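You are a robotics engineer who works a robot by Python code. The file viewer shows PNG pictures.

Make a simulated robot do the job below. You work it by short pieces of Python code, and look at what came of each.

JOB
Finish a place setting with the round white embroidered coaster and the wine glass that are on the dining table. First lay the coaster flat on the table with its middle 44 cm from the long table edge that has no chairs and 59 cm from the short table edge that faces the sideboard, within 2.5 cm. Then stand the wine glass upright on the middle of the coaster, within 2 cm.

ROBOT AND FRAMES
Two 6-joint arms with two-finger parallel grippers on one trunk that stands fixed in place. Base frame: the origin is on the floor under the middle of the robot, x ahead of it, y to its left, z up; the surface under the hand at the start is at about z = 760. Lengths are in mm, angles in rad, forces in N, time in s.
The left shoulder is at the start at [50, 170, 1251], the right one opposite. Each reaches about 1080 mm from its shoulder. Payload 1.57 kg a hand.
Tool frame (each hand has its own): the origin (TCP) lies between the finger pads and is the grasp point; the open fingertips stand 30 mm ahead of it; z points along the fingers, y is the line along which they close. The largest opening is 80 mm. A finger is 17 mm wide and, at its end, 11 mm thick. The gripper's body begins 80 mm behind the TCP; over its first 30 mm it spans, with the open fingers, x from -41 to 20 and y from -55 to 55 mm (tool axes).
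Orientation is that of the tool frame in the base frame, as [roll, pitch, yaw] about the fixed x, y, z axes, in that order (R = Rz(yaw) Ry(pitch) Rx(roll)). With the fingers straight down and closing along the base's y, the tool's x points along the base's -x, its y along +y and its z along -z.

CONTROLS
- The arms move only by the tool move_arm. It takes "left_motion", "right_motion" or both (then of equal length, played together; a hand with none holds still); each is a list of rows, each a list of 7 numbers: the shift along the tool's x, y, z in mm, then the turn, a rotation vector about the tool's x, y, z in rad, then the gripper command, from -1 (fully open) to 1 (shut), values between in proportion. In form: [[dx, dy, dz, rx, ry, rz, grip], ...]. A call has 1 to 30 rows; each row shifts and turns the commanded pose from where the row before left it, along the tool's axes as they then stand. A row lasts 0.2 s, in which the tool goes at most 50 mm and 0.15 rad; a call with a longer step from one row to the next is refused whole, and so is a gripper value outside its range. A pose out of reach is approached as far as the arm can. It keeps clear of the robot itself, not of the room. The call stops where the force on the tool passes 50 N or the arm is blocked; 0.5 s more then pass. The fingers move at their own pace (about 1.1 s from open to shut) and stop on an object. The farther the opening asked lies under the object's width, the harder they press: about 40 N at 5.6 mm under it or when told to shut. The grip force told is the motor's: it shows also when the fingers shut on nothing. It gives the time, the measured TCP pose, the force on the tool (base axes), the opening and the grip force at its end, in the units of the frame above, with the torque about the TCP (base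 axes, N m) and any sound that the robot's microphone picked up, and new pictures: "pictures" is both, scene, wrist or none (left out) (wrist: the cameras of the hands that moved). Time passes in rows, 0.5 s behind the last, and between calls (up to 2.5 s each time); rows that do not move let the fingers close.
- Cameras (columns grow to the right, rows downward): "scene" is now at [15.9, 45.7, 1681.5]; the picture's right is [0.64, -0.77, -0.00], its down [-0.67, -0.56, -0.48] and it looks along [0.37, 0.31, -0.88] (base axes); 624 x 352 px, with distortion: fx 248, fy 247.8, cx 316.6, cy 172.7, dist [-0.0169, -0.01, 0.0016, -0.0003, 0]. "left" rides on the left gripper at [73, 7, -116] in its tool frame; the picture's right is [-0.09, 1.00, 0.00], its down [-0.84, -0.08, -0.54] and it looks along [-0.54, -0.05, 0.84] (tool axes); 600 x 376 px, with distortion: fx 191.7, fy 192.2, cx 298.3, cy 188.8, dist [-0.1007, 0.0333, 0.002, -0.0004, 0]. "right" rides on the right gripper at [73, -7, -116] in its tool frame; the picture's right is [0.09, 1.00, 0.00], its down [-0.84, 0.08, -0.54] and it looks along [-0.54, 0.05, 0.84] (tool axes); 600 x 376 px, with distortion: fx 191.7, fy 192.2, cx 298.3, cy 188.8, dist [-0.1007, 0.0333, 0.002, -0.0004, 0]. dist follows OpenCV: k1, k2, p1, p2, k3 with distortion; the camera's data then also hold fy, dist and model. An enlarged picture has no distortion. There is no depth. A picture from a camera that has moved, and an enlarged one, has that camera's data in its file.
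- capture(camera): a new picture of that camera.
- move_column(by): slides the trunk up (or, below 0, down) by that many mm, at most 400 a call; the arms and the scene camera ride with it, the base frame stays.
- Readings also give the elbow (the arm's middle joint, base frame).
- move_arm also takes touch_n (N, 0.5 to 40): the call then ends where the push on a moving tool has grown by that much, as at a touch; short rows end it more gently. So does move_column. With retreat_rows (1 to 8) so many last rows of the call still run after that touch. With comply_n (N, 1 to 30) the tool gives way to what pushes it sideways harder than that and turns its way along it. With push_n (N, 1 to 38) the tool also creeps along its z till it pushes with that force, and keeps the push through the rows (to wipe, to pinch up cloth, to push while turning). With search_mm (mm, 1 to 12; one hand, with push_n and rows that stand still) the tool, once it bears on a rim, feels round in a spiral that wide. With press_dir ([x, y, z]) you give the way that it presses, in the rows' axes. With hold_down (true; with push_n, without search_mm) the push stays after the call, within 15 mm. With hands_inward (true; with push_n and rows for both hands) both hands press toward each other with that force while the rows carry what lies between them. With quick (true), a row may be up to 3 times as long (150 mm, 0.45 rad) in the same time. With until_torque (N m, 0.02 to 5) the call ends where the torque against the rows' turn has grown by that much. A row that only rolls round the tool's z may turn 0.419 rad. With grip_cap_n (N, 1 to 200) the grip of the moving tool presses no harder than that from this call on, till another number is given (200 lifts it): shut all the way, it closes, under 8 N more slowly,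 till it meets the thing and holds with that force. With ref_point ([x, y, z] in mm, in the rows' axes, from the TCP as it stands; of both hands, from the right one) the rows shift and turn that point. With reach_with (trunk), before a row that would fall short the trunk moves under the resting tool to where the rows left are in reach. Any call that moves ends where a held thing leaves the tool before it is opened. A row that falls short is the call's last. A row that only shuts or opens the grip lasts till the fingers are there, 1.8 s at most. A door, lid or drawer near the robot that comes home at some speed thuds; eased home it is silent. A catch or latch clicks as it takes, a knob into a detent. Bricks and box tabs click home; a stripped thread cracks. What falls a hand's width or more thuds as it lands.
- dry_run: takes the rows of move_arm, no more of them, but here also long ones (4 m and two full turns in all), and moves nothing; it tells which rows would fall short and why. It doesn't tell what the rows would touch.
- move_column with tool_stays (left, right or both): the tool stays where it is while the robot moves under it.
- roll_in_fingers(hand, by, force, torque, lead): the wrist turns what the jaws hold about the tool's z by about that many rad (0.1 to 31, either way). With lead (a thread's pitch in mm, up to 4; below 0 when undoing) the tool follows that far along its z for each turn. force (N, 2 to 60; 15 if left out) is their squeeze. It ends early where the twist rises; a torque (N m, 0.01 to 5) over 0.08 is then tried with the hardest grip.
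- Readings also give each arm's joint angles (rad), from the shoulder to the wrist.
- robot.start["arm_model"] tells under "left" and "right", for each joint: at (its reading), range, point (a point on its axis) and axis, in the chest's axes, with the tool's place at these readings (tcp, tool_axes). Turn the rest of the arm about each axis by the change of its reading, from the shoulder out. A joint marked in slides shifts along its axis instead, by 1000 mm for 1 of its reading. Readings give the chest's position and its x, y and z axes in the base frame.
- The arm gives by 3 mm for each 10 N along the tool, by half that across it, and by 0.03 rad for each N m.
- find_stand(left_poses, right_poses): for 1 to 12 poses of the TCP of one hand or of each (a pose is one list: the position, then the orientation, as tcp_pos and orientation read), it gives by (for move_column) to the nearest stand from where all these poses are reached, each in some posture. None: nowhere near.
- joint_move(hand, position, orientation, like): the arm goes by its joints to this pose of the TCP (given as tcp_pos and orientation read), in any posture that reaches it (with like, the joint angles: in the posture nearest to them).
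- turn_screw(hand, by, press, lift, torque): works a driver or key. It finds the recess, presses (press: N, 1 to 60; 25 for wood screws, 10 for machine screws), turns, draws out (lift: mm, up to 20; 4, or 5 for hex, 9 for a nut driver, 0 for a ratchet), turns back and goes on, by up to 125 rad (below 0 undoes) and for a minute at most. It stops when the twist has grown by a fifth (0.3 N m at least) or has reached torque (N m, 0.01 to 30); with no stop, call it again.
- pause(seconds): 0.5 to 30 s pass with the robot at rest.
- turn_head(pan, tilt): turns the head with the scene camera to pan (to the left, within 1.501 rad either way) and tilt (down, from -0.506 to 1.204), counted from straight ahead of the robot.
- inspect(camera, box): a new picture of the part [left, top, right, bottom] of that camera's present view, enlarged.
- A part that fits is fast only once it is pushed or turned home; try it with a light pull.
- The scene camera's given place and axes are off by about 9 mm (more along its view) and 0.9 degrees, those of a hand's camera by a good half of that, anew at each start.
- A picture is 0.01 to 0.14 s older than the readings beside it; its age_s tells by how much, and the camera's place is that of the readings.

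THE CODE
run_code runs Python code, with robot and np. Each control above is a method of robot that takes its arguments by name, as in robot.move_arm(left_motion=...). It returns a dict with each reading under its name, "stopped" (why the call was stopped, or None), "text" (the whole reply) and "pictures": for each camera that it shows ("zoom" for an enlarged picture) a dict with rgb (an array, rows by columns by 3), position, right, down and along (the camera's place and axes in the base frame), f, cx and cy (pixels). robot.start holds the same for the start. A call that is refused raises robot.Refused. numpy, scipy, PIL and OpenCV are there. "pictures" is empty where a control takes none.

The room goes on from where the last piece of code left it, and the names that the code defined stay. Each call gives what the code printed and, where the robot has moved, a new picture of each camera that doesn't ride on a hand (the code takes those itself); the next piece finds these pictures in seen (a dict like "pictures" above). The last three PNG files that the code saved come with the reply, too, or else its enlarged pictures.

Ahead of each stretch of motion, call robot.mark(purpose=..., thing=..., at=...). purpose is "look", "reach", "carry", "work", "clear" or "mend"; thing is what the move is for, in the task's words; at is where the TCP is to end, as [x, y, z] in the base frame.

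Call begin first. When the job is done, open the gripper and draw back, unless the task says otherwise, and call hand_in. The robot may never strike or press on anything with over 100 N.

Request:
begin()

```text
The code runs in /workdir/runs/start0.
t: 0.0
left_tcp_pos: [794.8, 170.5, 1029.4]
left_orientation: [3.141, -0.001, 3.141]
left_ft_force: [-0.3, -0.5, 0.0]
left_ft_torque: [-0.06, 0.01, -0.01]
left_opening: 79.8
left_finger_force: 0.1
left_joint angles: [0.0, 0.0, 0.155, 0.187, 0.0, -1.571, 0.0]
left_elbow: [696.5, 173.8, 1254.9]
right_tcp_pos: [736.3, -141.4, 1030.0]
right_orientation: [-3.141, 0.0, 3.14]
right_ft_force: [0.0, 0.5, 0.4]
right_ft_torque: [0.0, -0.01, -0.03]
right_opening: 79.9
right_finger_force: 0.0
right_joint angles: [-0.04, 0.0, 0.127, 0.159, 0.0, -1.571, 0.04]
right_elbow: [637.2, -145.2, 1252.2]
trunk travel left (down, up): [-756.0, 214.0]
chest position: [0.6, -0.2, 1250.3]
chest axes: [[1.0, 0.0, -0.0008], [0.0, 1.0, 0.0], [0.0008, 0.0, 1.0]]
head pan, tilt: [0.698, 1.073]
at 0 s; pictures: scene
```

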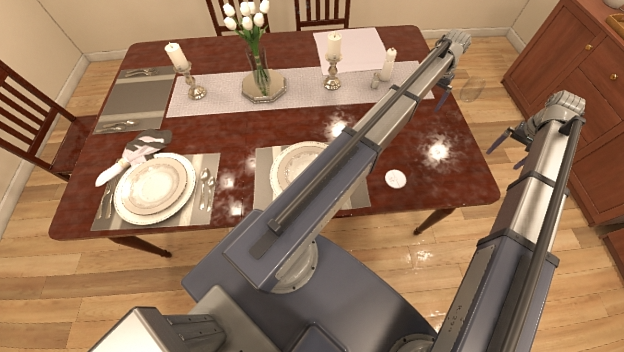

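```python
from PIL import Image
import json
print({k:(v if k not in('pictures','text') else None) for k,v in robot.start.items()})
p=robot.start['pictures']['scene']
print({k:v for k,v in p.items() if k!='rgb'})
def save(p,name,s=1):
    im=Image.fromarray(p['rgb'])
    if s!=1: im=im.resize((im.width*s,im.height*s),Image.LANCZOS)
    im.save(name)
save(p,'s0.png',3)
L0=robot.capture(camera='left')['pictures']['left']; R0=robot.capture(camera='right')['pictures']['right']
save(L0,'l0.png',2); save(R0,'r0.png',2)
```

```text
{'stopped': None, 'text': None, 't': 0.0, 'left_tcp_pos': [794.8, 170.5, 1029.4], 'left_orientation': [3.141, -0.001, 3.141], 'left_ft_force': [-0.3, -0.5, 0.0], 'left_ft_torque': [-0.06, 0.01, -0.01], 'left_opening': 79.8, 'left_finger_force': 0.1, 'left_joint angles': [0.0, 0.0, 0.155, 0.187, 0.0, -1.571, 0.0], 'left_elbow': [696.5, 173.8, 1254.9], 'right_tcp_pos': [736.3, -141.4, 1030.0], 'right_orientation': [-3.141, 0.0, 3.14], 'right_ft_force': [0.0, 0.5, 0.4], 'right_ft_torque': [0.0, -0.01, -0.03], 'right_opening': 79.9, 'right_finger_force': 0.0, 'right_joint angles': [-0.04, 0.0, 0.127, 0.159, 0.0, -1.571, 0.04], 'right_elbow': [637.2, -145.2, 1252.2], 'trunk travel left (down, up)': [-756.0, 214.0], 'chest position': [0.6, -0.2, 1250.3], 'chest axes': [[1.0, 0.0, -0.0008], [0.0, 1.0, 0.0], [0.0008, 0.0, 1.0]], 'head pan, tilt': [0.698, 1.073], 'pictures': None, 'arm_model': {'left': {'at': [0.0, 0.0, 0.15516, 0.18745, 0.0, -1.5708, 0.0], 'range': [[-1.8675, 1.8675], [0.0, 0.0], [0.0, 0.24435], [0.0, 0.24435], [-2.86234, 2.86234], [-2.00713, 2.00713], [-3.00197, 3.00197]], 'point': [[49.0, 170.0, -109.3], [48.9, 169.9, 0.7], [484.1, 169.9, 1.1], [691.5, 169.9, 1.3], [691.5, 169.9, 1.3], [791.5, 169.9, 1.4], [791.6, 170.0, -63.6]], 'axis': [[-0.0008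, 0.0, 1.0], [0.0, 0.0, 0.0], [1.0, 0.0, 0.0009], [1.0, 0.0, 0.0009], [-1.0, 0.0, -0.0009], [0.0, -1.0, -0.0001], [-0.0008, -0.0001, 1.0]], 'slides': [False, False, True, True, False, False, False], 'tcp': [791.7, 170.0, -218.6], 'tool_axes': [[-1.0, 0.0, -0.0008], [0.0, 1.0, 0.0001], [0.0008, 0.0001, -1.0]]}, 'right': {'at': [-0.04049, 0.0, 0.12758, 0.15813, 0.0, -1.5708, 0.04049], 'range': [[-1.8675, 1.8675], [0.0, 0.0], [0.0, 0.24435], [0.0, 0.24435], [-2.86234, 2.86234], [-2.00713, 2.00713], [-3.00197, 3.00197]], 'point': [[49.0, -170.0, -109.3], [48.9, -170.1, 0.7], [456.2, -153.5, 1.1], [634.3, -146.3, 1.2], [634.3, -146.3, 1.2], [734.2, -142.3, 1.3], [734.2, -142.3, -63.7]], 'axis': [[0.0008, 0.0, -1.0], [0.0, 0.0, 0.0], [0.9992, 0.0405, 0.0009], [0.9992, 0.0405, 0.0009], [0.9992, 0.0405, 0.0009], [0.0405, -0.9992, 0.0], [0.0008, 0.0, -1.0]], 'slides': [False, False, True, True, False, False, False], 'tcp': [734.4, -142.3, -218.7], 'tool_axes': [[-1.0, 0.0, -0.0008], [0.0, 1.0, 0.0], [0.0008, 0.0, -1.0]]}}}
{'position': array([  15.9,   45.7, 1681.5]), 'right': array([ 6.423e-01, -7.664e-01, -5.000e-04]), 'down': array([-0.6738, -0.5644, -0.4769]), 'along': array([ 0.3652,  0.3067, -0.879 ]), 'f': 248.0, 'cx': 316.6, 'cy': 172.7, 'fy': 247.8, 'dist': array([-0.0169, -0.01  ,  0.0016, -0.0003,  0.    ]), 'model': 'radial', 'age_s': 0.024}
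at 0 s; pictures: s0.png, l0.png, r0.png
```

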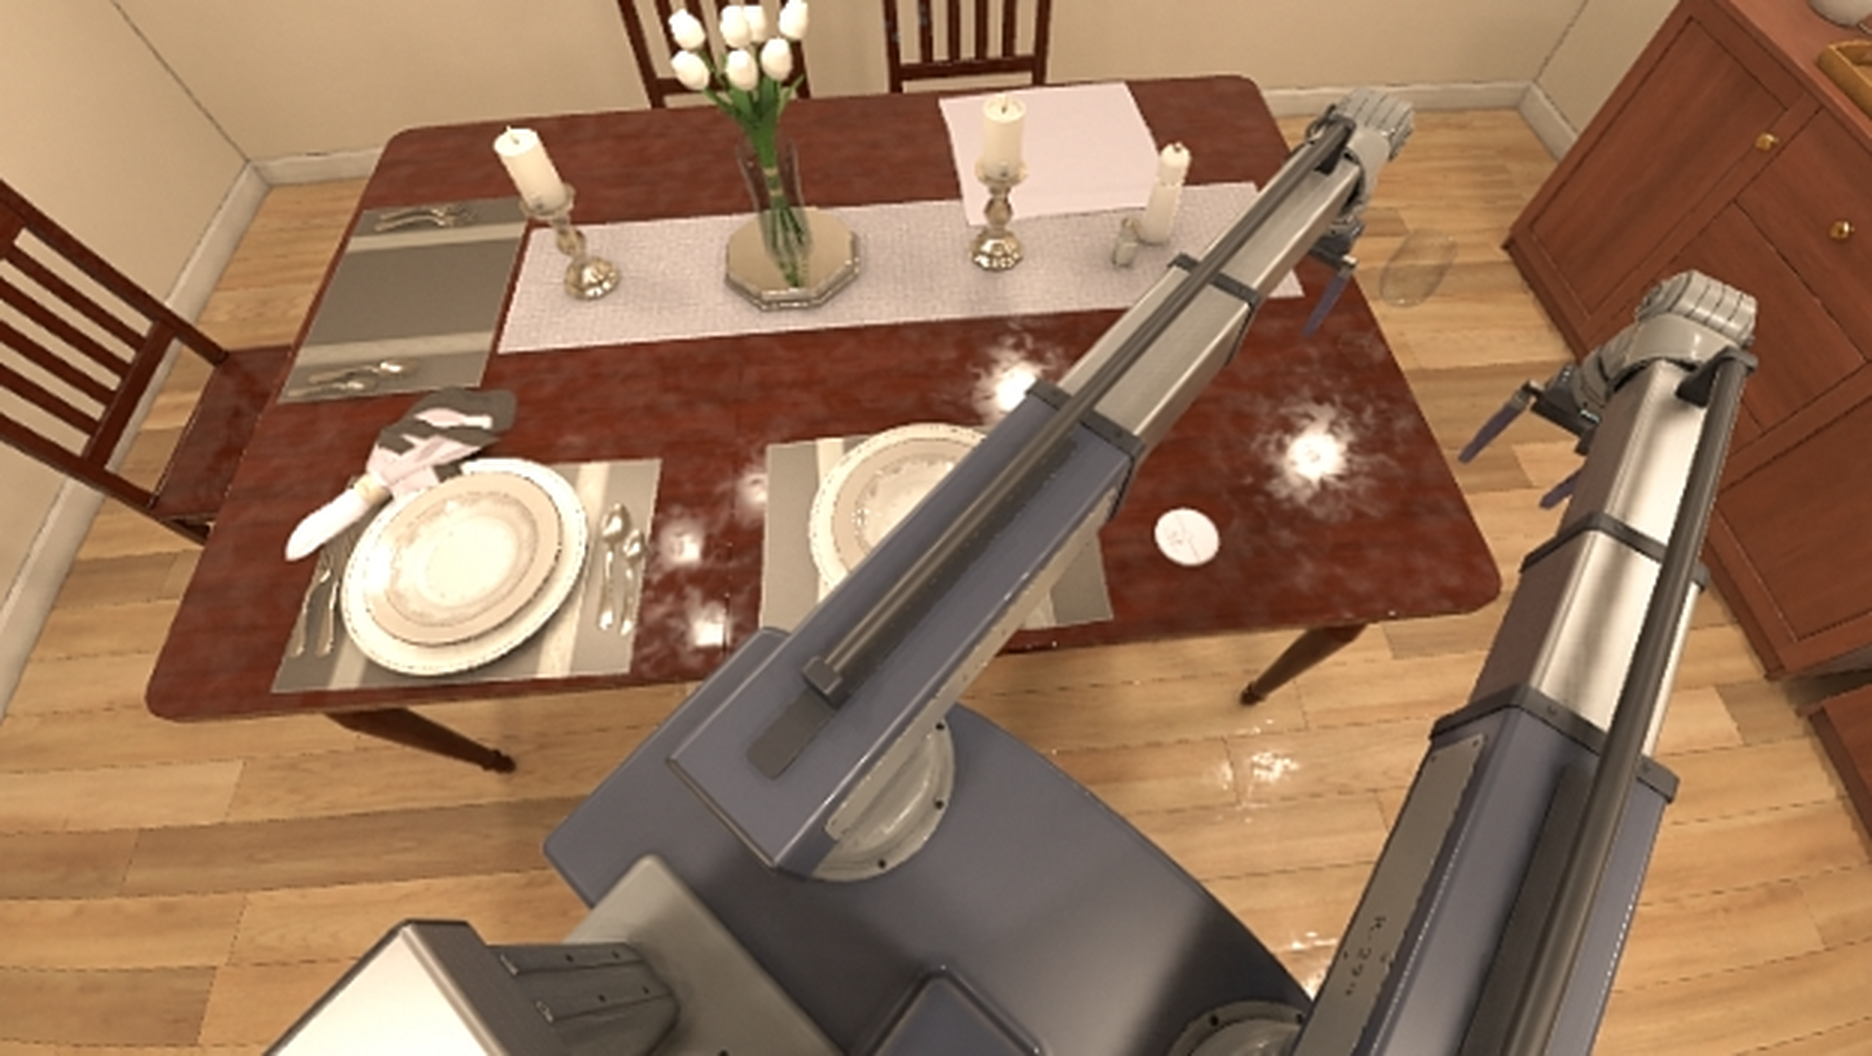

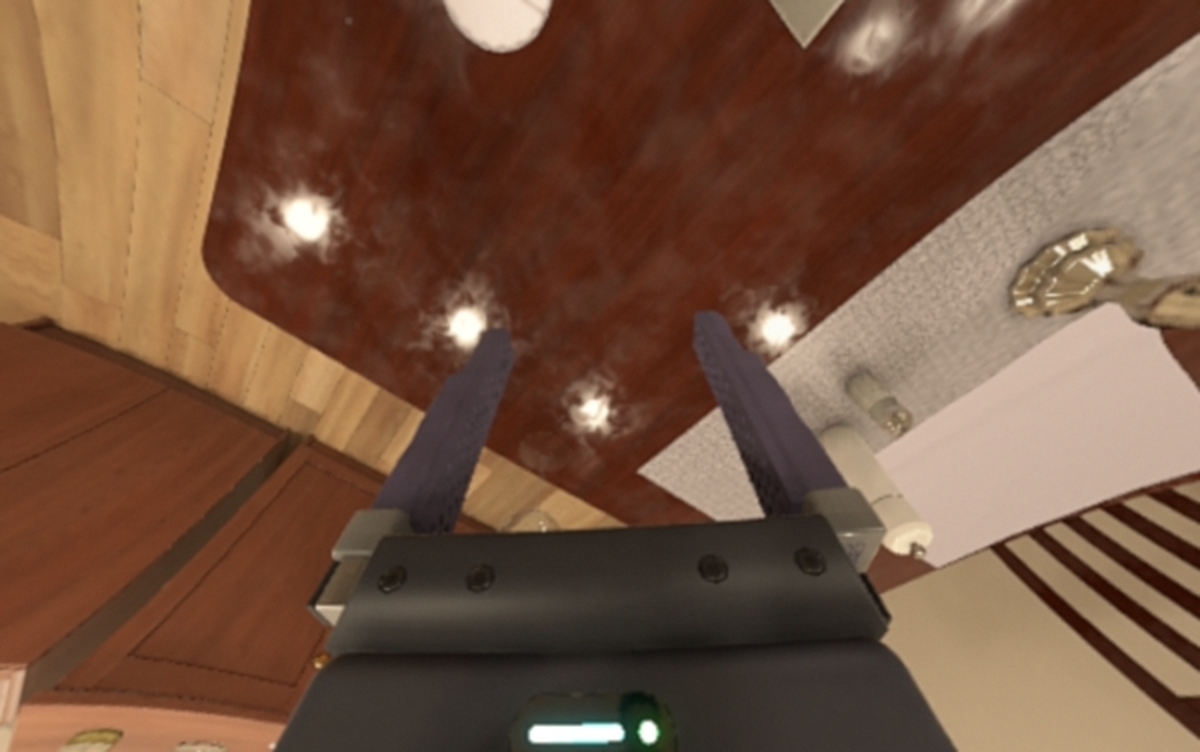

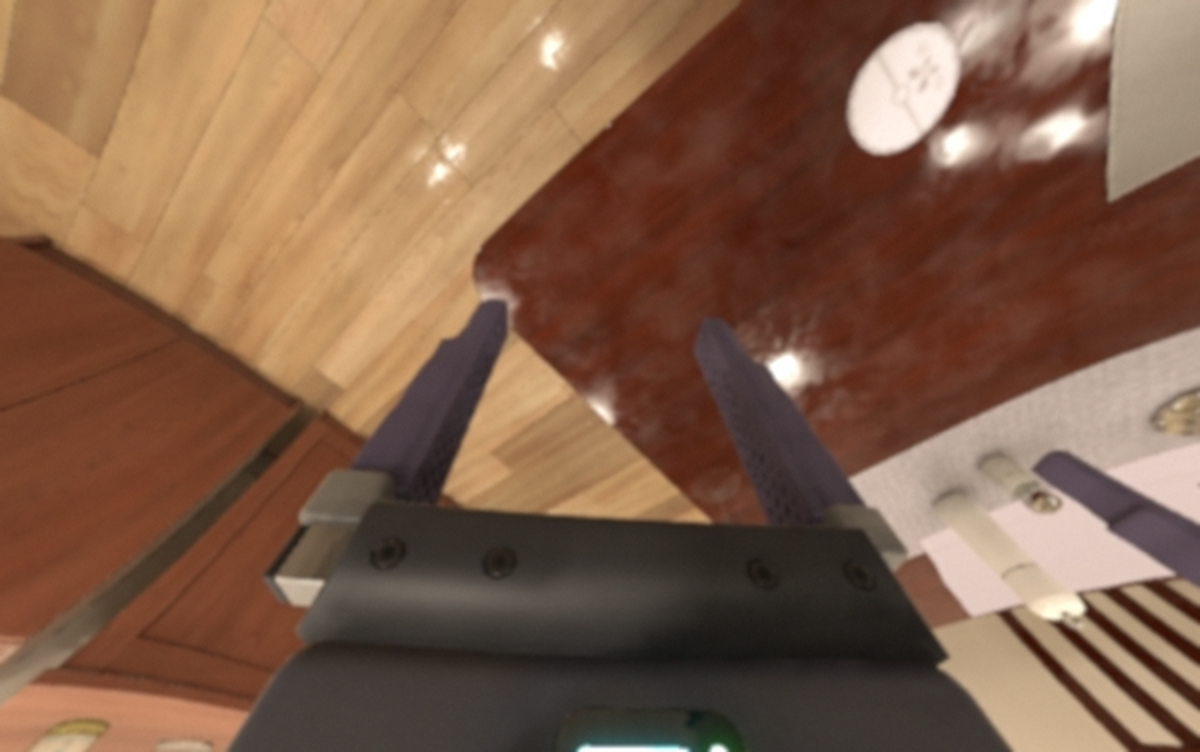

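```python
import cv2
def ray(p,u,v):
    f=p['f']; fy=p.get('fy',f)
    K=np.array([[f,0,p['cx']],[0,fy,p['cy']],[0,0,1.]])
    d=p.get('dist',None)
    if d is None: d=np.zeros(5)
    q=cv2.undistortPointsIter(np.array([[[u,v]]],float),K,np.array(d,float),None,None,(3,100,1e-9))[0,0]
    r=q[0]*np.array(p['right'])+q[1]*np.array(p['down'])+np.array(p['along'])
    return r/np.linalg.norm(r)
def hit(p,u,v,z=760):
    r=ray(p,u,v); o=np.array(p['position']); return o+r*(z-o[2])/r[2]
def proj(p,X):
    X=np.atleast_2d(np.array(X,float))-p['position']
    c=np.stack([X@p['right'],X@p['down'],X@p['along']],1)
    f=p['f']; fy=p.get('fy',f)
    K=np.array([[f,0,p['cx']],[0,fy,p['cy']],[0,0,1.]])
    d=p.get('dist',None)
    if d is None: d=np.zeros(5)
    return cv2.projectPoints(c,np.zeros(3),np.zeros(3),K,np.array(d,float))[0][:,0]
S0=p
def zoom(cam,box,name):
    z=robot.inspect(camera=cam,box=box)['pictures']['zoom']; save(z,name); print(name,z['rgb'].shape,{k:v for k,v in z.items() if k!='rgb'}); return z
Zg=zoom('scene',[430,60,510,140],'zg.png')
Zc=zoom('scene',[365,150,425,210],'zc.png')
Zt=zoom('scene',[330,10,530,230],'zt.png')
for n,(u,v) in dict(coaster=(1186,536),fl=(170,718),fr=(1480,610),r1=(1499,575),r2=(1255,85),bl=(400,130),br=(1230,75),l1=(148,690)).items():
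    print(n,hit(S0,(u+.5)/3-.5,(v+.5)/3-.5).round(0))
```

```text
zg.png (350, 624, 3) {'position': array([  15.9,   45.7, 1681.5]), 'right': array([ 6.423e-01, -7.664e-01, -5.000e-04]), 'down': array([-0.6738, -0.5644, -0.4769]), 'along': array([ 0.3652,  0.3067, -0.879 ]), 'f': 1047.3, 'cx': -347.4, 'cy': 489.2, 'age_s': 0.024}
zc.png (350, 624, 3) {'position': array([  15.9,   45.7, 1681.5]), 'right': array([ 6.423e-01, -7.664e-01, -5.000e-04]), 'down': array([-0.6738, -0.5644, -0.4769]), 'along': array([ 0.3652,  0.3067, -0.879 ]), 'f': 1441.6, 'cx': -145.4, 'cy': 132.7, 'age_s': 0.024}
zt.png (350, 624, 3) {'position': array([  15.9,   45.7, 1681.5]), 'right': array([ 6.423e-01, -7.664e-01, -5.000e-04]), 'down': array([-0.6738, -0.5644, -0.4769]), 'along': array([ 0.3652,  0.3067, -0.879 ]), 'f': 380.1, 'cx': 131.1, 'cy': 260.9, 'age_s': 0.024}
coaster [589.  99. 760.]
fl [-458.  945.  760.]
fr [ 748. -263.  760.]
r1 [ 815. -264.  760.]
r2 [1609.  546.  760.]
bl [ 372. 1809.  760.]
br [1606.  604.  760.]
l1 [-462. 1005.  760.]
at 0 s; pictures: zg.png, zc.png, zt.png
```

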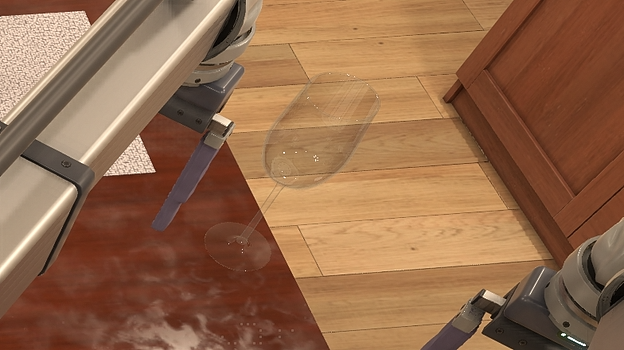

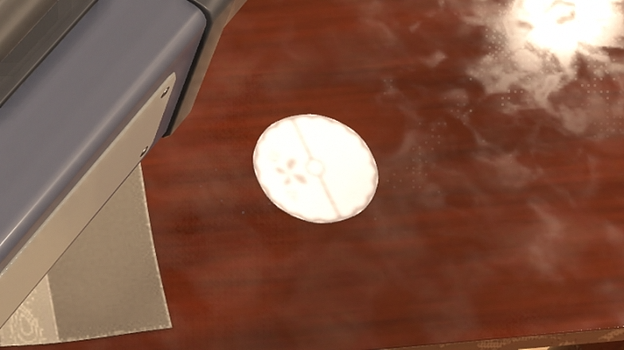

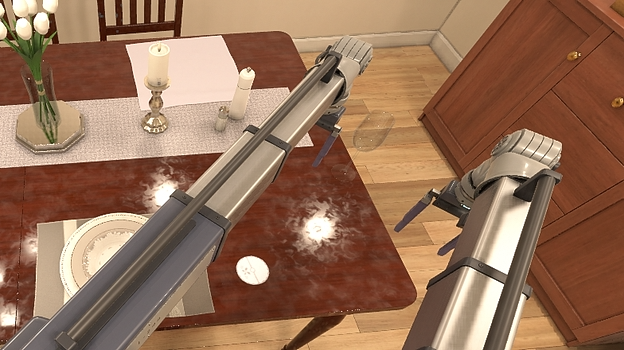

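```python
Zc=zoom('scene',[378,165,413,193],'zc.png')
save(Zc,'zc.png',2)
Zg=zoom('scene',[440,70,495,125],'zg.png')
save(Zg,'zg.png',3)
Zr=zoom('right',[400,0,500,90],'zr.png')
save(Zr,'zr.png',2)
```

```text
zc.png (350, 624, 3) {'position': array([  15.9,   45.7, 1681.5]), 'right': array([ 6.423e-01, -7.664e-01, -5.000e-04]), 'down': array([-0.6738, -0.5644, -0.4769]), 'along': array([ 0.3652,  0.3067, -0.879 ]), 'f': 3087.0, 'cx': -672.5, 'cy': 96.7, 'age_s': 0.024}
zg.png (350, 624, 3) {'position': array([  15.9,   45.7, 1681.5]), 'right': array([ 6.423e-01, -7.664e-01, -5.000e-04]), 'down': array([-0.6738, -0.5644, -0.4769]), 'along': array([ 0.3652,  0.3067, -0.879 ]), 'f': 1528.4, 'cx': -631.7, 'cy': 647.3, 'age_s': 0.024}
zr.png (377, 600, 3) {'position': array([ 665.1, -148.4, 1143.8]), 'right': array([-0.0913,  0.9959, -0.001 ]), 'down': array([0.8373, 0.0772, 0.5412]), 'along': array([ 0.5391,  0.0485, -0.8409]), 'f': 712.5, 'cx': -306.6, 'cy': 763.7, 'age_s': 0.043}
at 0 s; pictures: zc.png, zg.png, zr.png
```

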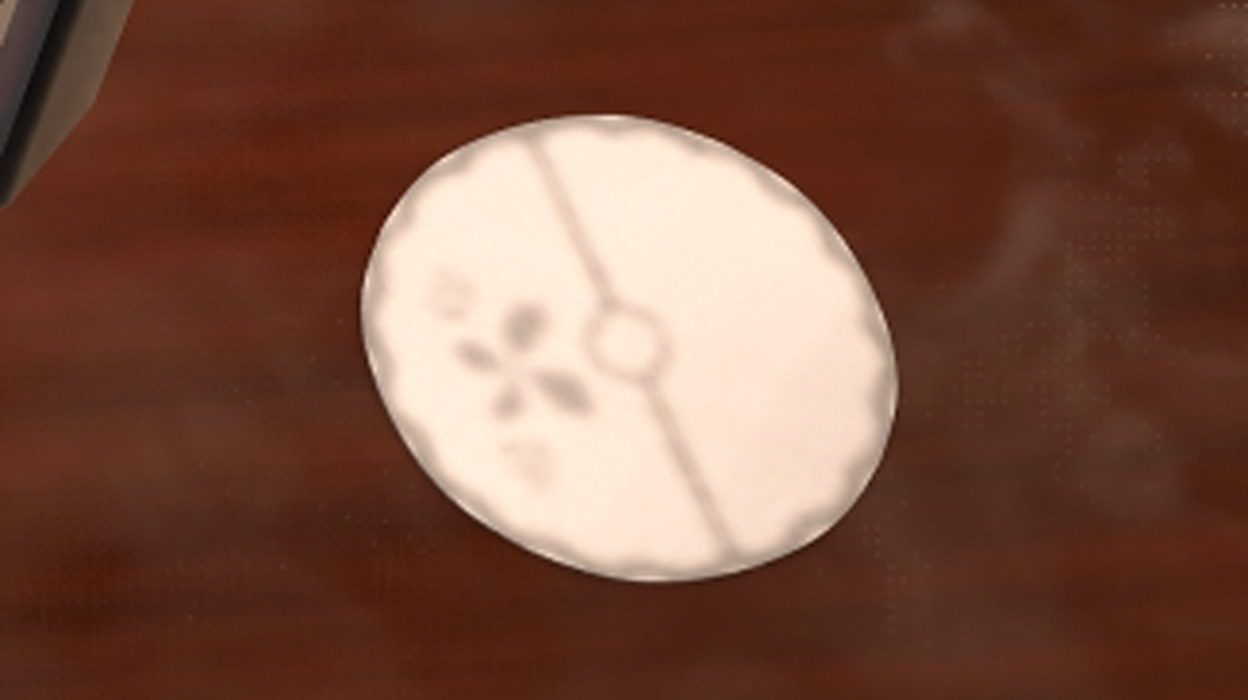

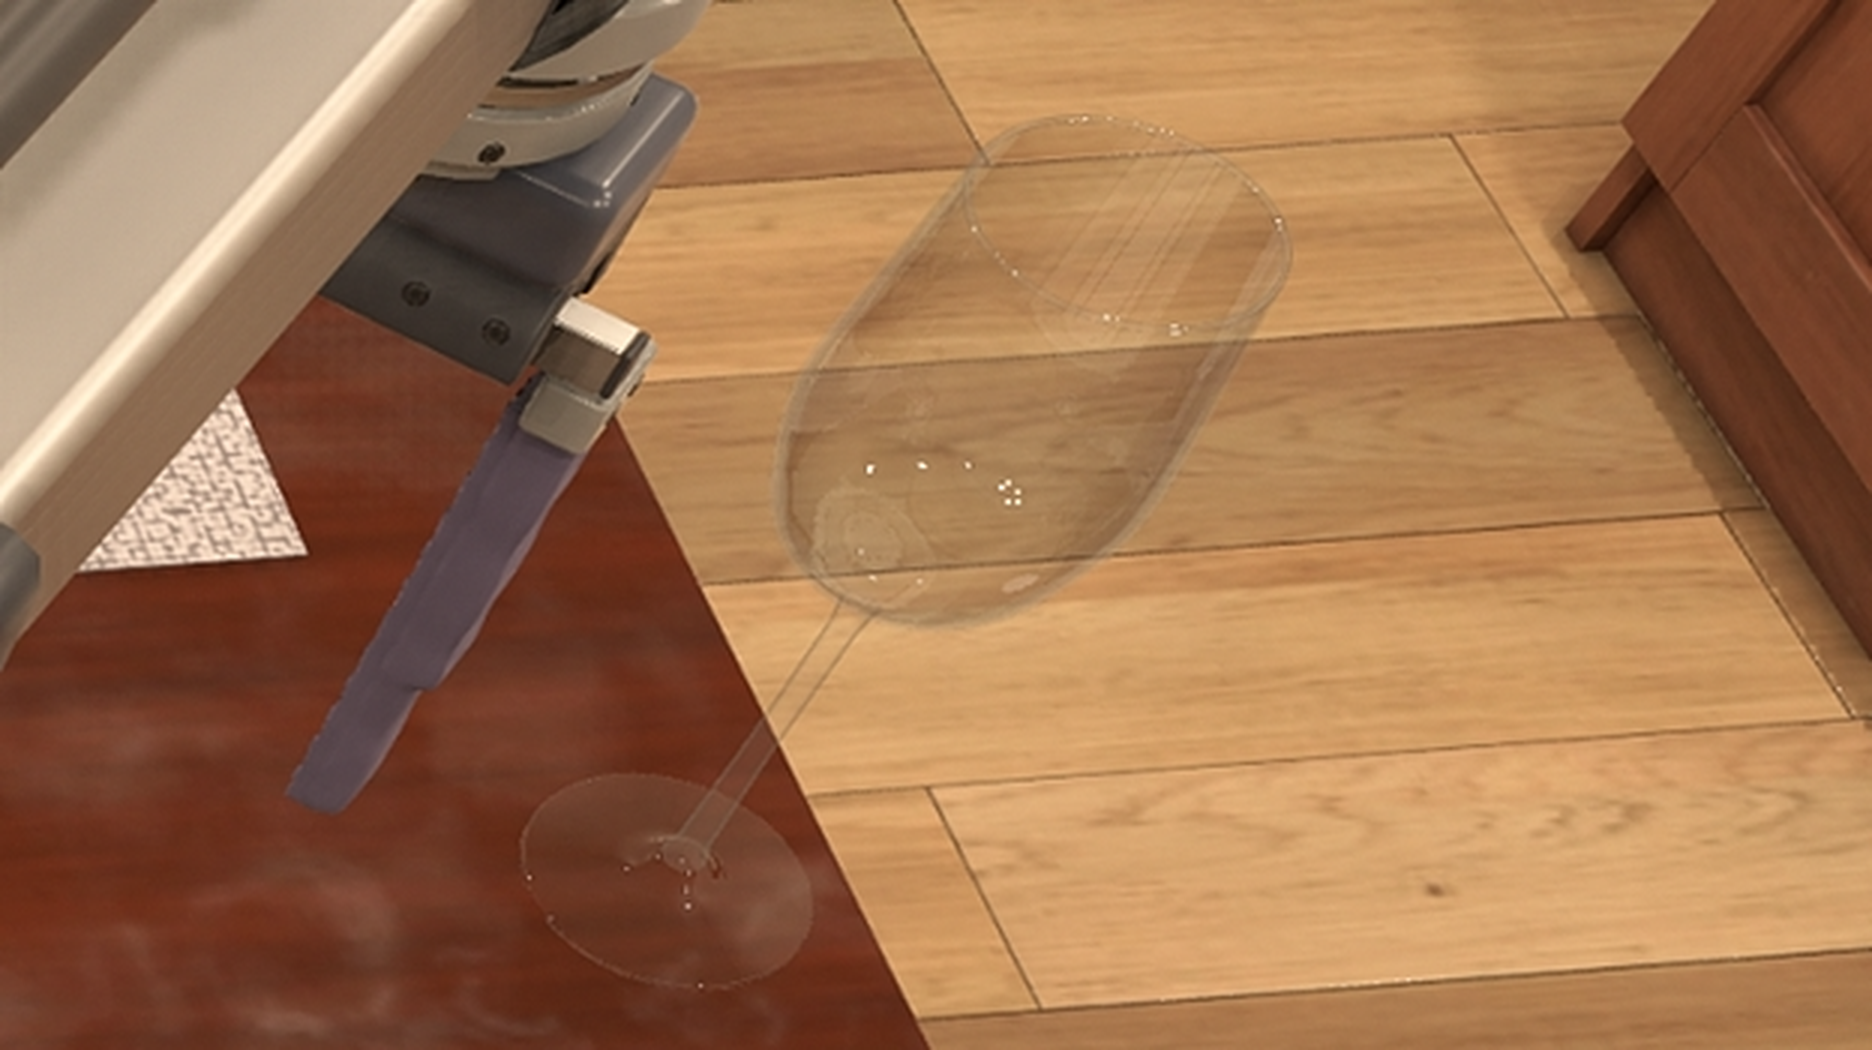

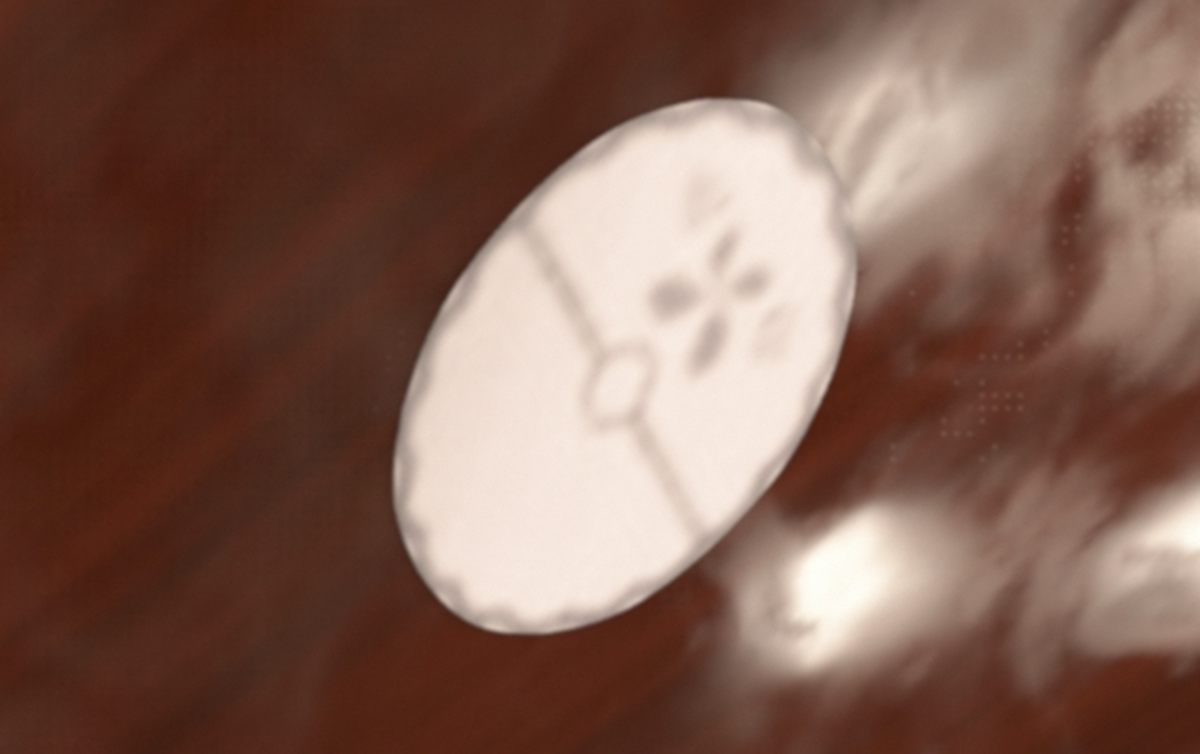

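```python
from scipy.optimize import least_squares
def circ(P):
    P=np.array(P)[:,:2]
    r=least_squares(lambda x:np.linalg.norm(P-x[:2],axis=1)-x[2],[*P.mean(0),40],loss='soft_l1')
    return r.x.round(1),np.std(r.fun).round(2)
def coaster_outline(z,seed,th=150):
    g=z['rgb'][:,:,2].astype(np.uint8)
    m=(g>th).astype(np.uint8)
    m=cv2.morphologyEx(m,cv2.MORPH_OPEN,np.ones((5,5)))
    cs,_=cv2.findContours(m,cv2.RETR_EXTERNAL,cv2.CHAIN_APPROX_NONE)
    for c in cs:
        if cv2.pointPolygonTest(c,seed,False)>0: return c[:,0,:].astype(float)
c1=coaster_outline(Zc,(330,150),95); c2=coaster_outline(Zr,(290,220),130)
for zz in (750,760,765,770):
    print(zz,circ([hit(Zc,u,v,zz) for u,v in c1[::5]]),circ([hit(Zr,u,v,zz) for u,v in c2[::5]]))
def h3(z,u,v,zz,s=3): return hit(z,(u+.5)/s-.5,(v+.5)/s-.5,zz)
foot=[(521,850),(545,800),(630,773),(720,790),(795,850),(812,910),(780,968),(702,987),(610,967),(550,918),(529,877)]
print('foot',circ([h3(Zg,u,v,762) for u,v in foot]))
rim=[(966,200),(990,150),(1080,115),(1165,130),(1255,188),(1290,255),(1260,310),(1180,330),(1107,317),(1015,273),(974,229)]
for zz in (950,960,970,980,990): print('rim',zz,circ([h3(Zg,u,v,zz) for u,v in rim]))
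Zl=zoom('left',[200,0,300,50],'zl.png')
Zl2=zoom('left',[230,200,330,280],'zl2.png')
Zr2=zoom('right',[320,210,400,280],'zr2.png')
```

```text
750 (array([595.4,  96.1,  44.3]), np.float64(0.25)) (array([598.9, 114.3,  45.5]), np.float64(8.18))
760 (array([589.2,  95.6,  43.8]), np.float64(0.25)) (array([600.5, 107.6,  44.4]), np.float64(7.96))
765 (array([586.1,  95.3,  43.6]), np.float64(0.24)) (array([601.3, 104.3,  43.8]), np.float64(7.85))
770 (array([583. ,  95. ,  43.4]), np.float64(0.24)) (array([602.2, 101. ,  43.3]), np.float64(7.74))
foot (array([1069.4,   57.2,   36.8]), np.float64(0.46))
rim 950 (array([1103.8,   59.9,   34.9]), np.float64(0.61))
rim 960 (array([1088.9,   59.7,   34.4]), np.float64(0.6))
rim 970 (array([1074.1,   59.5,   34. ]), np.float64(0.59))
rim 980 (array([1059.2,   59.3,   33.5]), np.float64(0.58))
rim 990 (array([1044.3,   59.2,   33. ]), np.float64(0.57))
zl.png (377, 600, 3) {'position': array([ 721.1,  177.7, 1145.3]), 'right': array([9.090e-02, 9.958e-01, 1.000e-04]), 'down': array([ 0.8371, -0.0765,  0.5416]), 'along': array([ 0.5394, -0.0491, -0.8407]), 'f': 1057.6, 'cx': 589.0, 'cy': 1157.2, 'age_s': 0.045}
zl2.png (377, 600, 3) {'position': array([ 721.1,  177.7, 1145.3]), 'right': array([9.090e-02, 9.958e-01, 1.000e-04]), 'down': array([ 0.8371, -0.0765,  0.5416]), 'along': array([ 0.5394, -0.0491, -0.8407]), 'f': 873.8, 'cx': 386.5, 'cy': -50.9, 'age_s': 0.045}
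zr2.png (377, 600, 3) {'position': array([ 665.1, -148.4, 1143.8]), 'right': array([-0.0913,  0.9959, -0.001 ]), 'down': array([0.8373, 0.0772, 0.5412]), 'along': array([ 0.5391,  0.0485, -0.8409]), 'f': 977.9, 'cx': -27.1, 'cy': -108.1, 'age_s': 0.043}
at 0 s; pictures: zl.png, zl2.png, zr2.png
```

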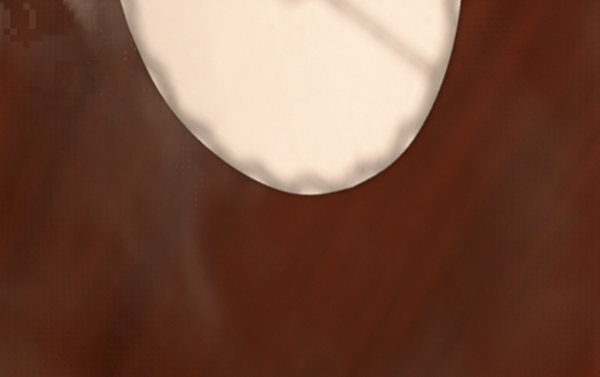

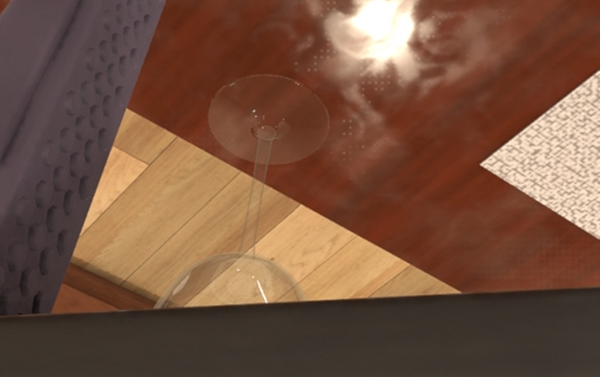

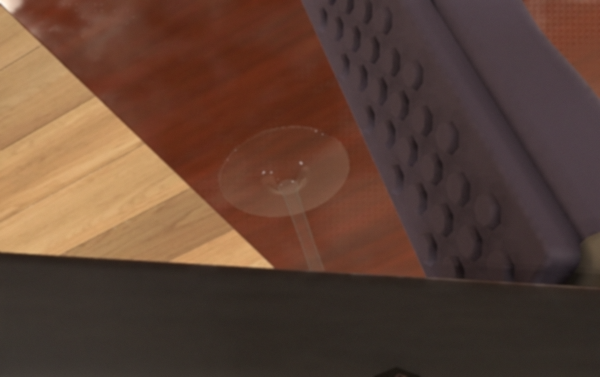

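```python
def ortho(p,O,ex,ey,xr,yr,z=760,res=1.0):
    xs=np.arange(xr[0],xr[1],res); ys=np.arange(yr[0],yr[1],res)
    X,Y=np.meshgrid(xs,ys)
    P=np.array([O[0],O[1],z])+X[...,None]*np.array([*ex,0])+Y[...,None]*np.array([*ey,0])
    uv=proj(p,P.reshape(-1,3)).reshape(*X.shape,2).astype(np.float32)
    im=cv2.remap(p['rgb'],uv[...,0],uv[...,1],cv2.INTER_CUBIC)
    Q=(P-p['position']); dep=Q@p['along']; 
    rr=np.hypot(Q@p['right'],Q@p['down'])/np.maximum(dep,1e-6)
    im[(dep<=0)|(rr>2.2)]=0
    return im
Za=zoom('scene',[330,150,510,230],'za.png')
Zb=zoom('scene',[400,15,520,205],'zb.png')
Zd=zoom('scene',[40,195,230,250],'zd.png')
save(Za,'za.png',3);save(Zb,'zb.png',3);save(Zd,'zd.png',3)
```

```text
za.png (350, 624, 3) {'position': array([  15.9,   45.7, 1681.5]), 'right': array([ 6.423e-01, -7.664e-01, -5.000e-04]), 'down': array([-0.6738, -0.5644, -0.4769]), 'along': array([ 0.3652,  0.3067, -0.879 ]), 'f': 844.9, 'cx': -45.8, 'cy': 115.9, 'age_s': 0.024}
zb.png (350, 624, 3) {'position': array([  15.9,   45.7, 1681.5]), 'right': array([ 6.423e-01, -7.664e-01, -5.000e-04]), 'down': array([-0.6738, -0.5644, -0.4769]), 'along': array([ 0.3652,  0.3067, -0.879 ]), 'f': 441.4, 'cx': 49.6, 'cy': 292.1, 'age_s': 0.024}
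zd.png (350, 624, 3) {'position': array([  15.9,   45.7, 1681.5]), 'right': array([ 6.423e-01, -7.664e-01, -5.000e-04]), 'down': array([-0.6738, -0.5644, -0.4769]), 'along': array([ 0.3652,  0.3067, -0.879 ]), 'f': 763.5, 'cx': 890.8, 'cy': 17.0, 'age_s': 0.024}
at 0 s; pictures: za.png, zb.png, zd.png
```

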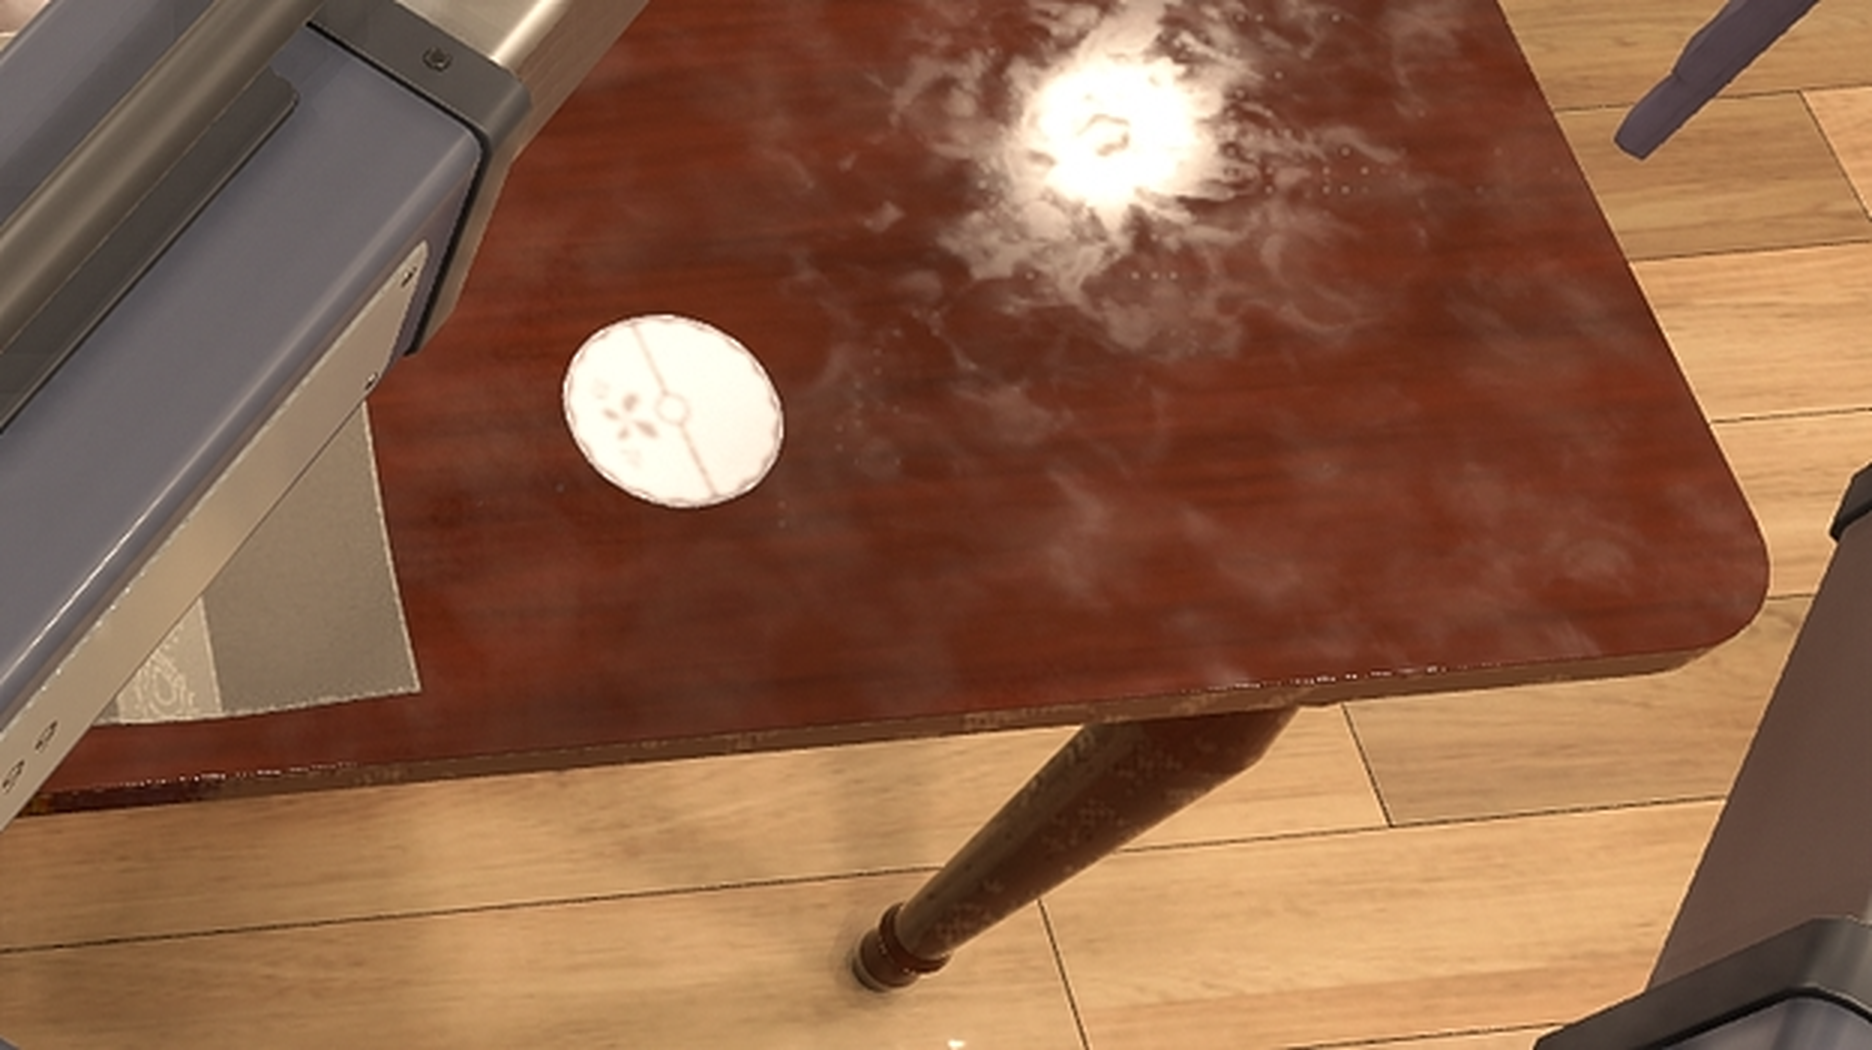

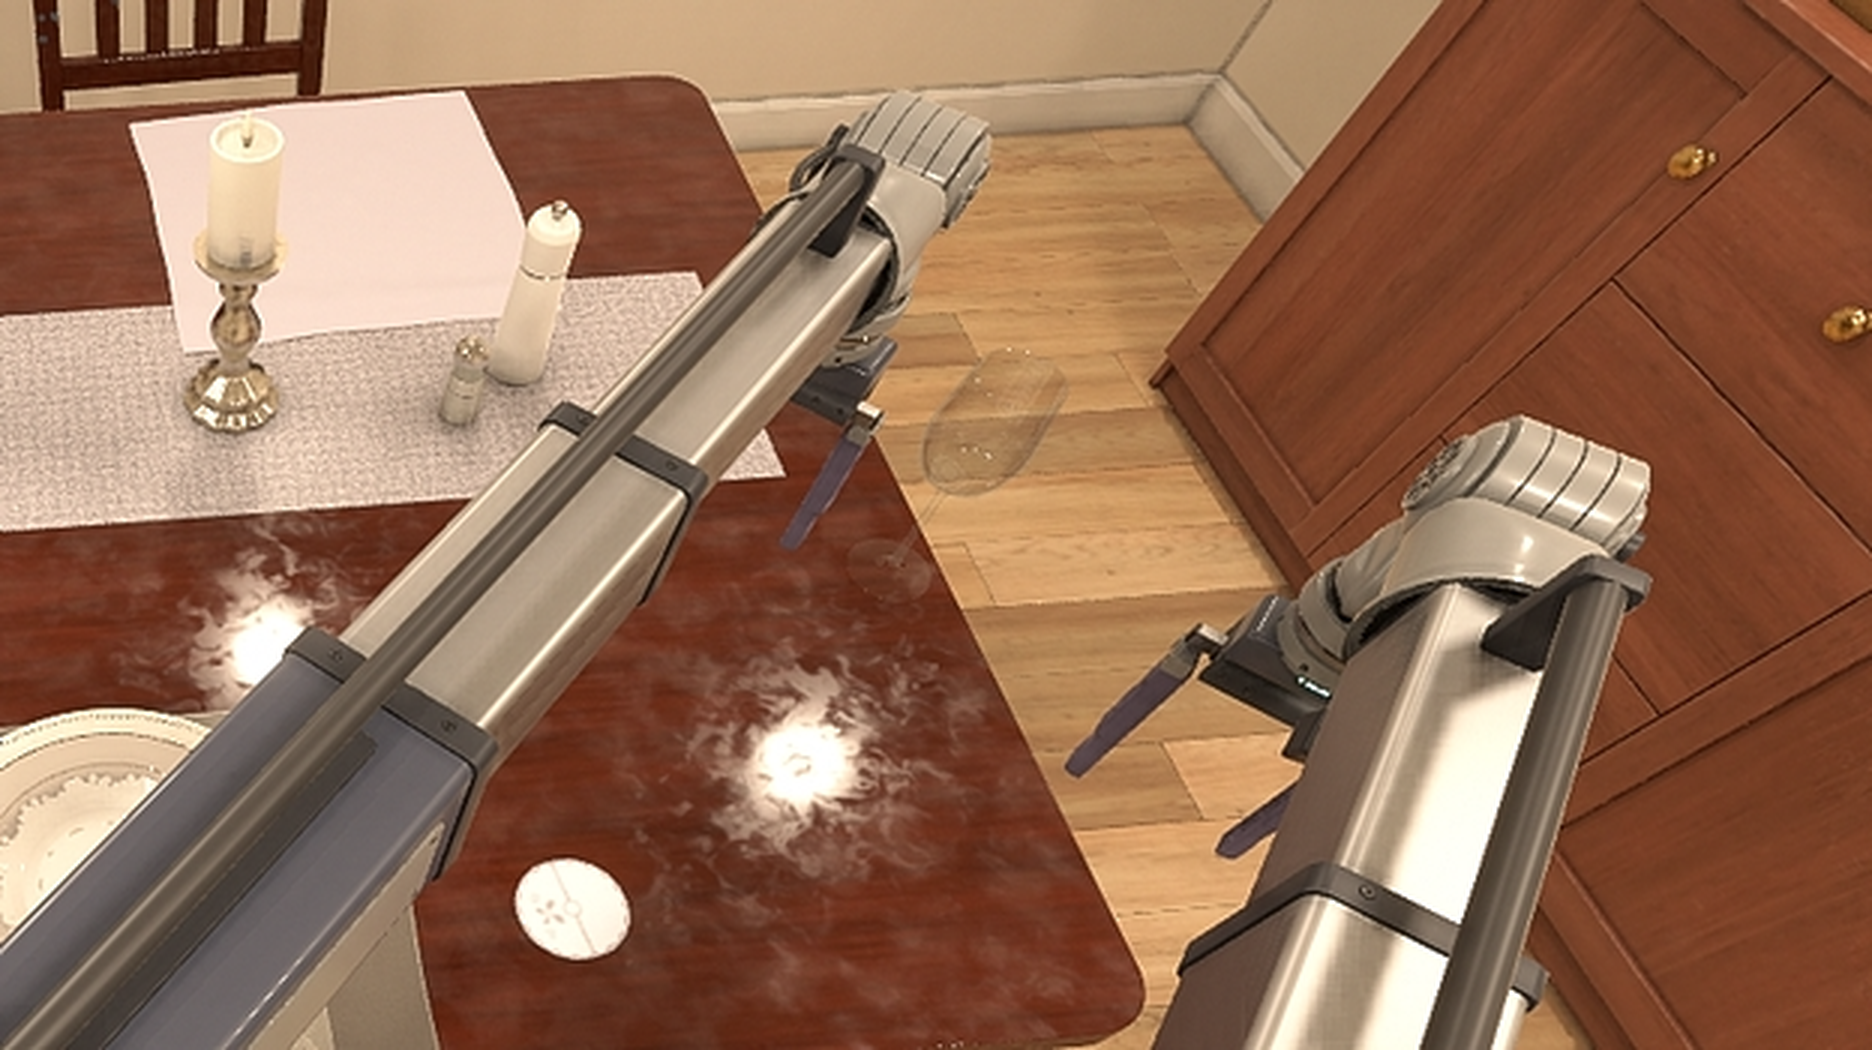

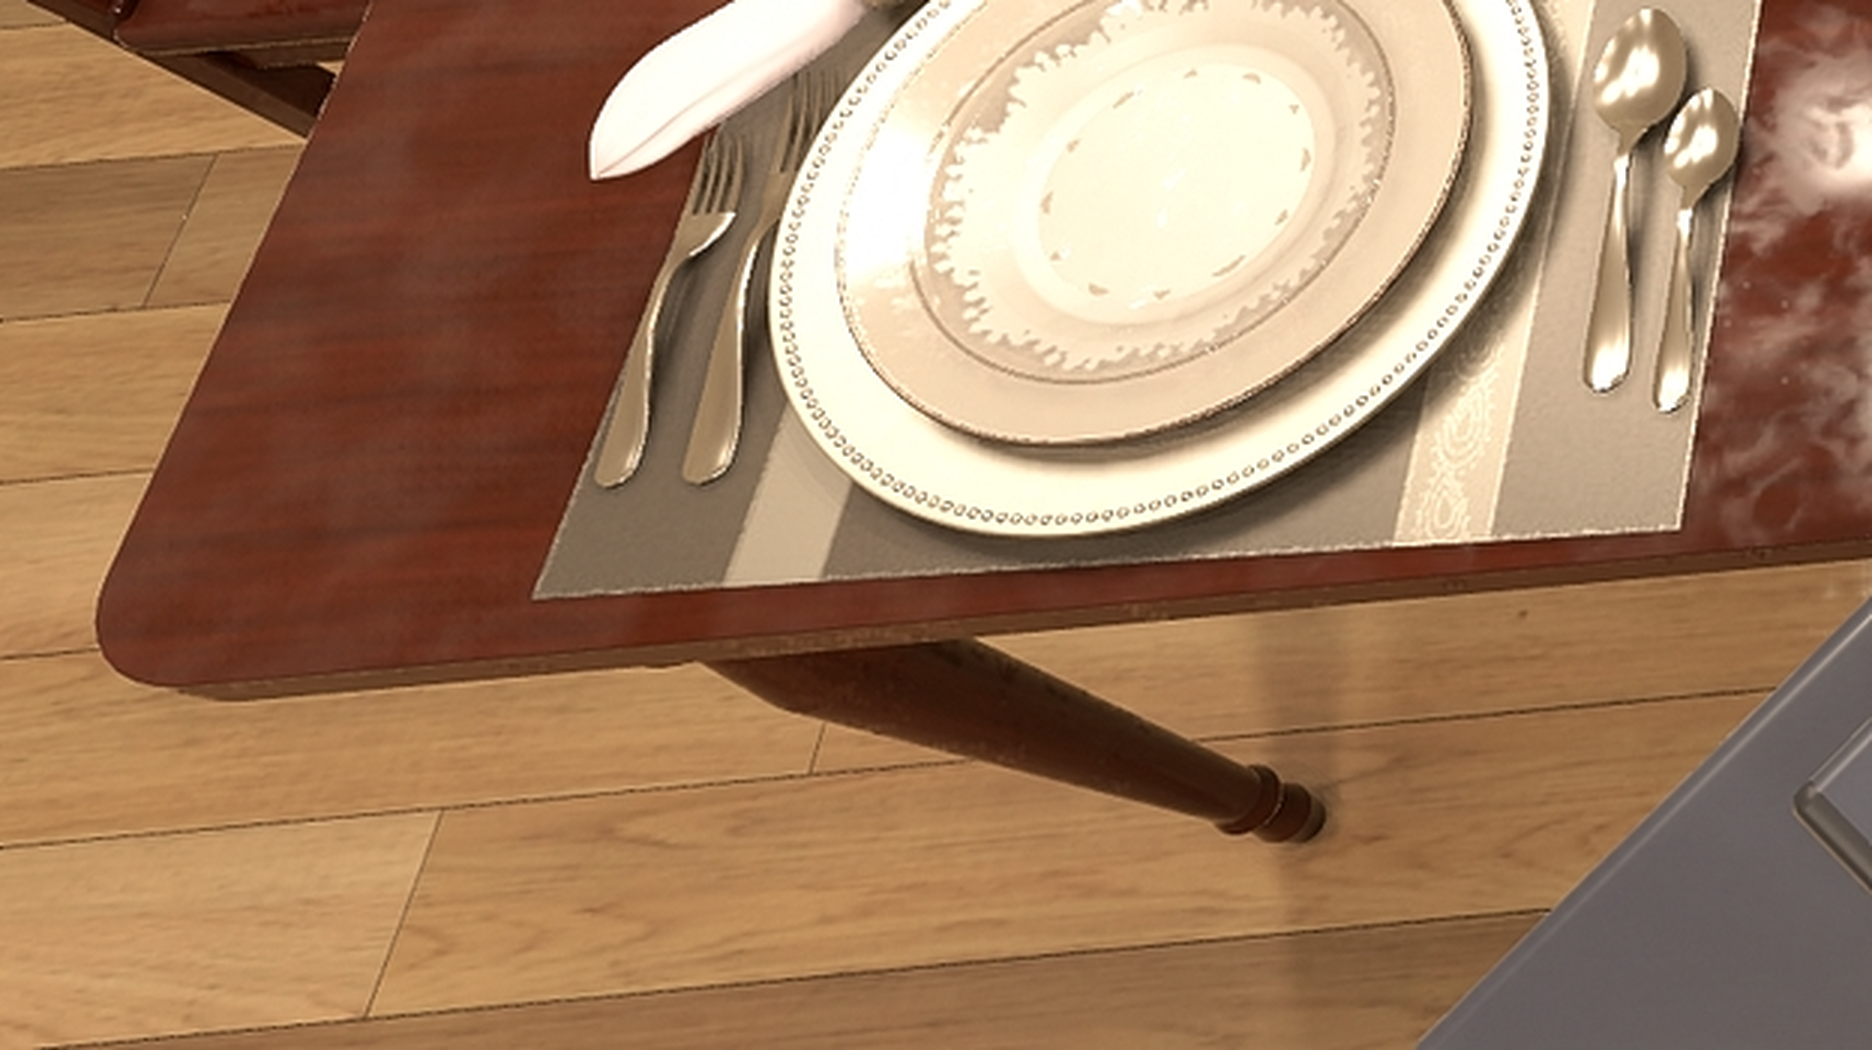

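```python
front=[h3(Za,u,v,760) for u,v in [(200,779),(600,746),(1000,711),(1300,684),(1680,652)]]+[h3(Zd,u,v,760) for u,v in [(200,686),(700,641),(1300,588),(1800,544)]]
rightE=[h3(Za,u,v,760) for u,v in [(1500,2),(1556,114),(1632,263),(1712,422),(1755,510)]]+[h3(Zb,u,v,760) for u,v in [(715,108),(760,210),(905,490),(965,607),(1075,828)]]
def line(P):
    P=np.array(P)[:,:2]; c=P.mean(0); _,_,V=np.linalg.svd(P-c); n=V[1]
    return n,n@c,((P-c)@n).round(1)
n1,d1,r=line(front); 
if n1[0]<0: n1,d1=-n1,-d1
print(n1,d1,r)
n2,d2,r=line(rightE)
if n2[0]>0: n2,d2=-n2,-d2
print(n2,d2,r, np.degrees(np.arccos(n1@n2)))
A=np.array([n1,n2]); O=np.linalg.solve(A,[d1,d2]); T=np.linalg.solve(A,[d1+440,d2+590]); print(O,T)
def tc(P): return (A@np.array(P)[:2]-[d1,d2]).round(1)
print('coaster',tc([589,95.6]),'glass',tc([1069,57]))
for nme,pp in [('scene',S0),('left',L0),('right',R0)]:
    im=ortho(pp,O+n2*1000+n1*800,-n2,-n1,(0,1100),(0,900)).copy()
    cv2.circle(im,(1000-590,800-440),44,(0,255,0),2)
    cv2.line(im,(1000,0),(1000,900),(0,255,255),1);cv2.line(im,(0,800),(1100,800),(0,255,255),1)
    Image.fromarray(im).save(f'o_{nme}.png')
```

```text
[0.70557228 0.70863796] 344.9181000096785 [ 0.5 -0.2 -0.2  0.1 -0.4 -0.5  0.   0.3  0.4]
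[-0.7136986   0.70045293] -773.2027039621315 [-1.5 -1.4 -0.6 -0.4 -0.7  2.4 -4.1  1.4  2.7  2.2] 90.41244200054801
[ 789.54013964 -299.39058211] [679.640182   430.94336723]
coaster [138.4 419.8] glass [449.7  50.2]
at 0 s; pictures: o_scene.png, o_left.png, o_right.png
```

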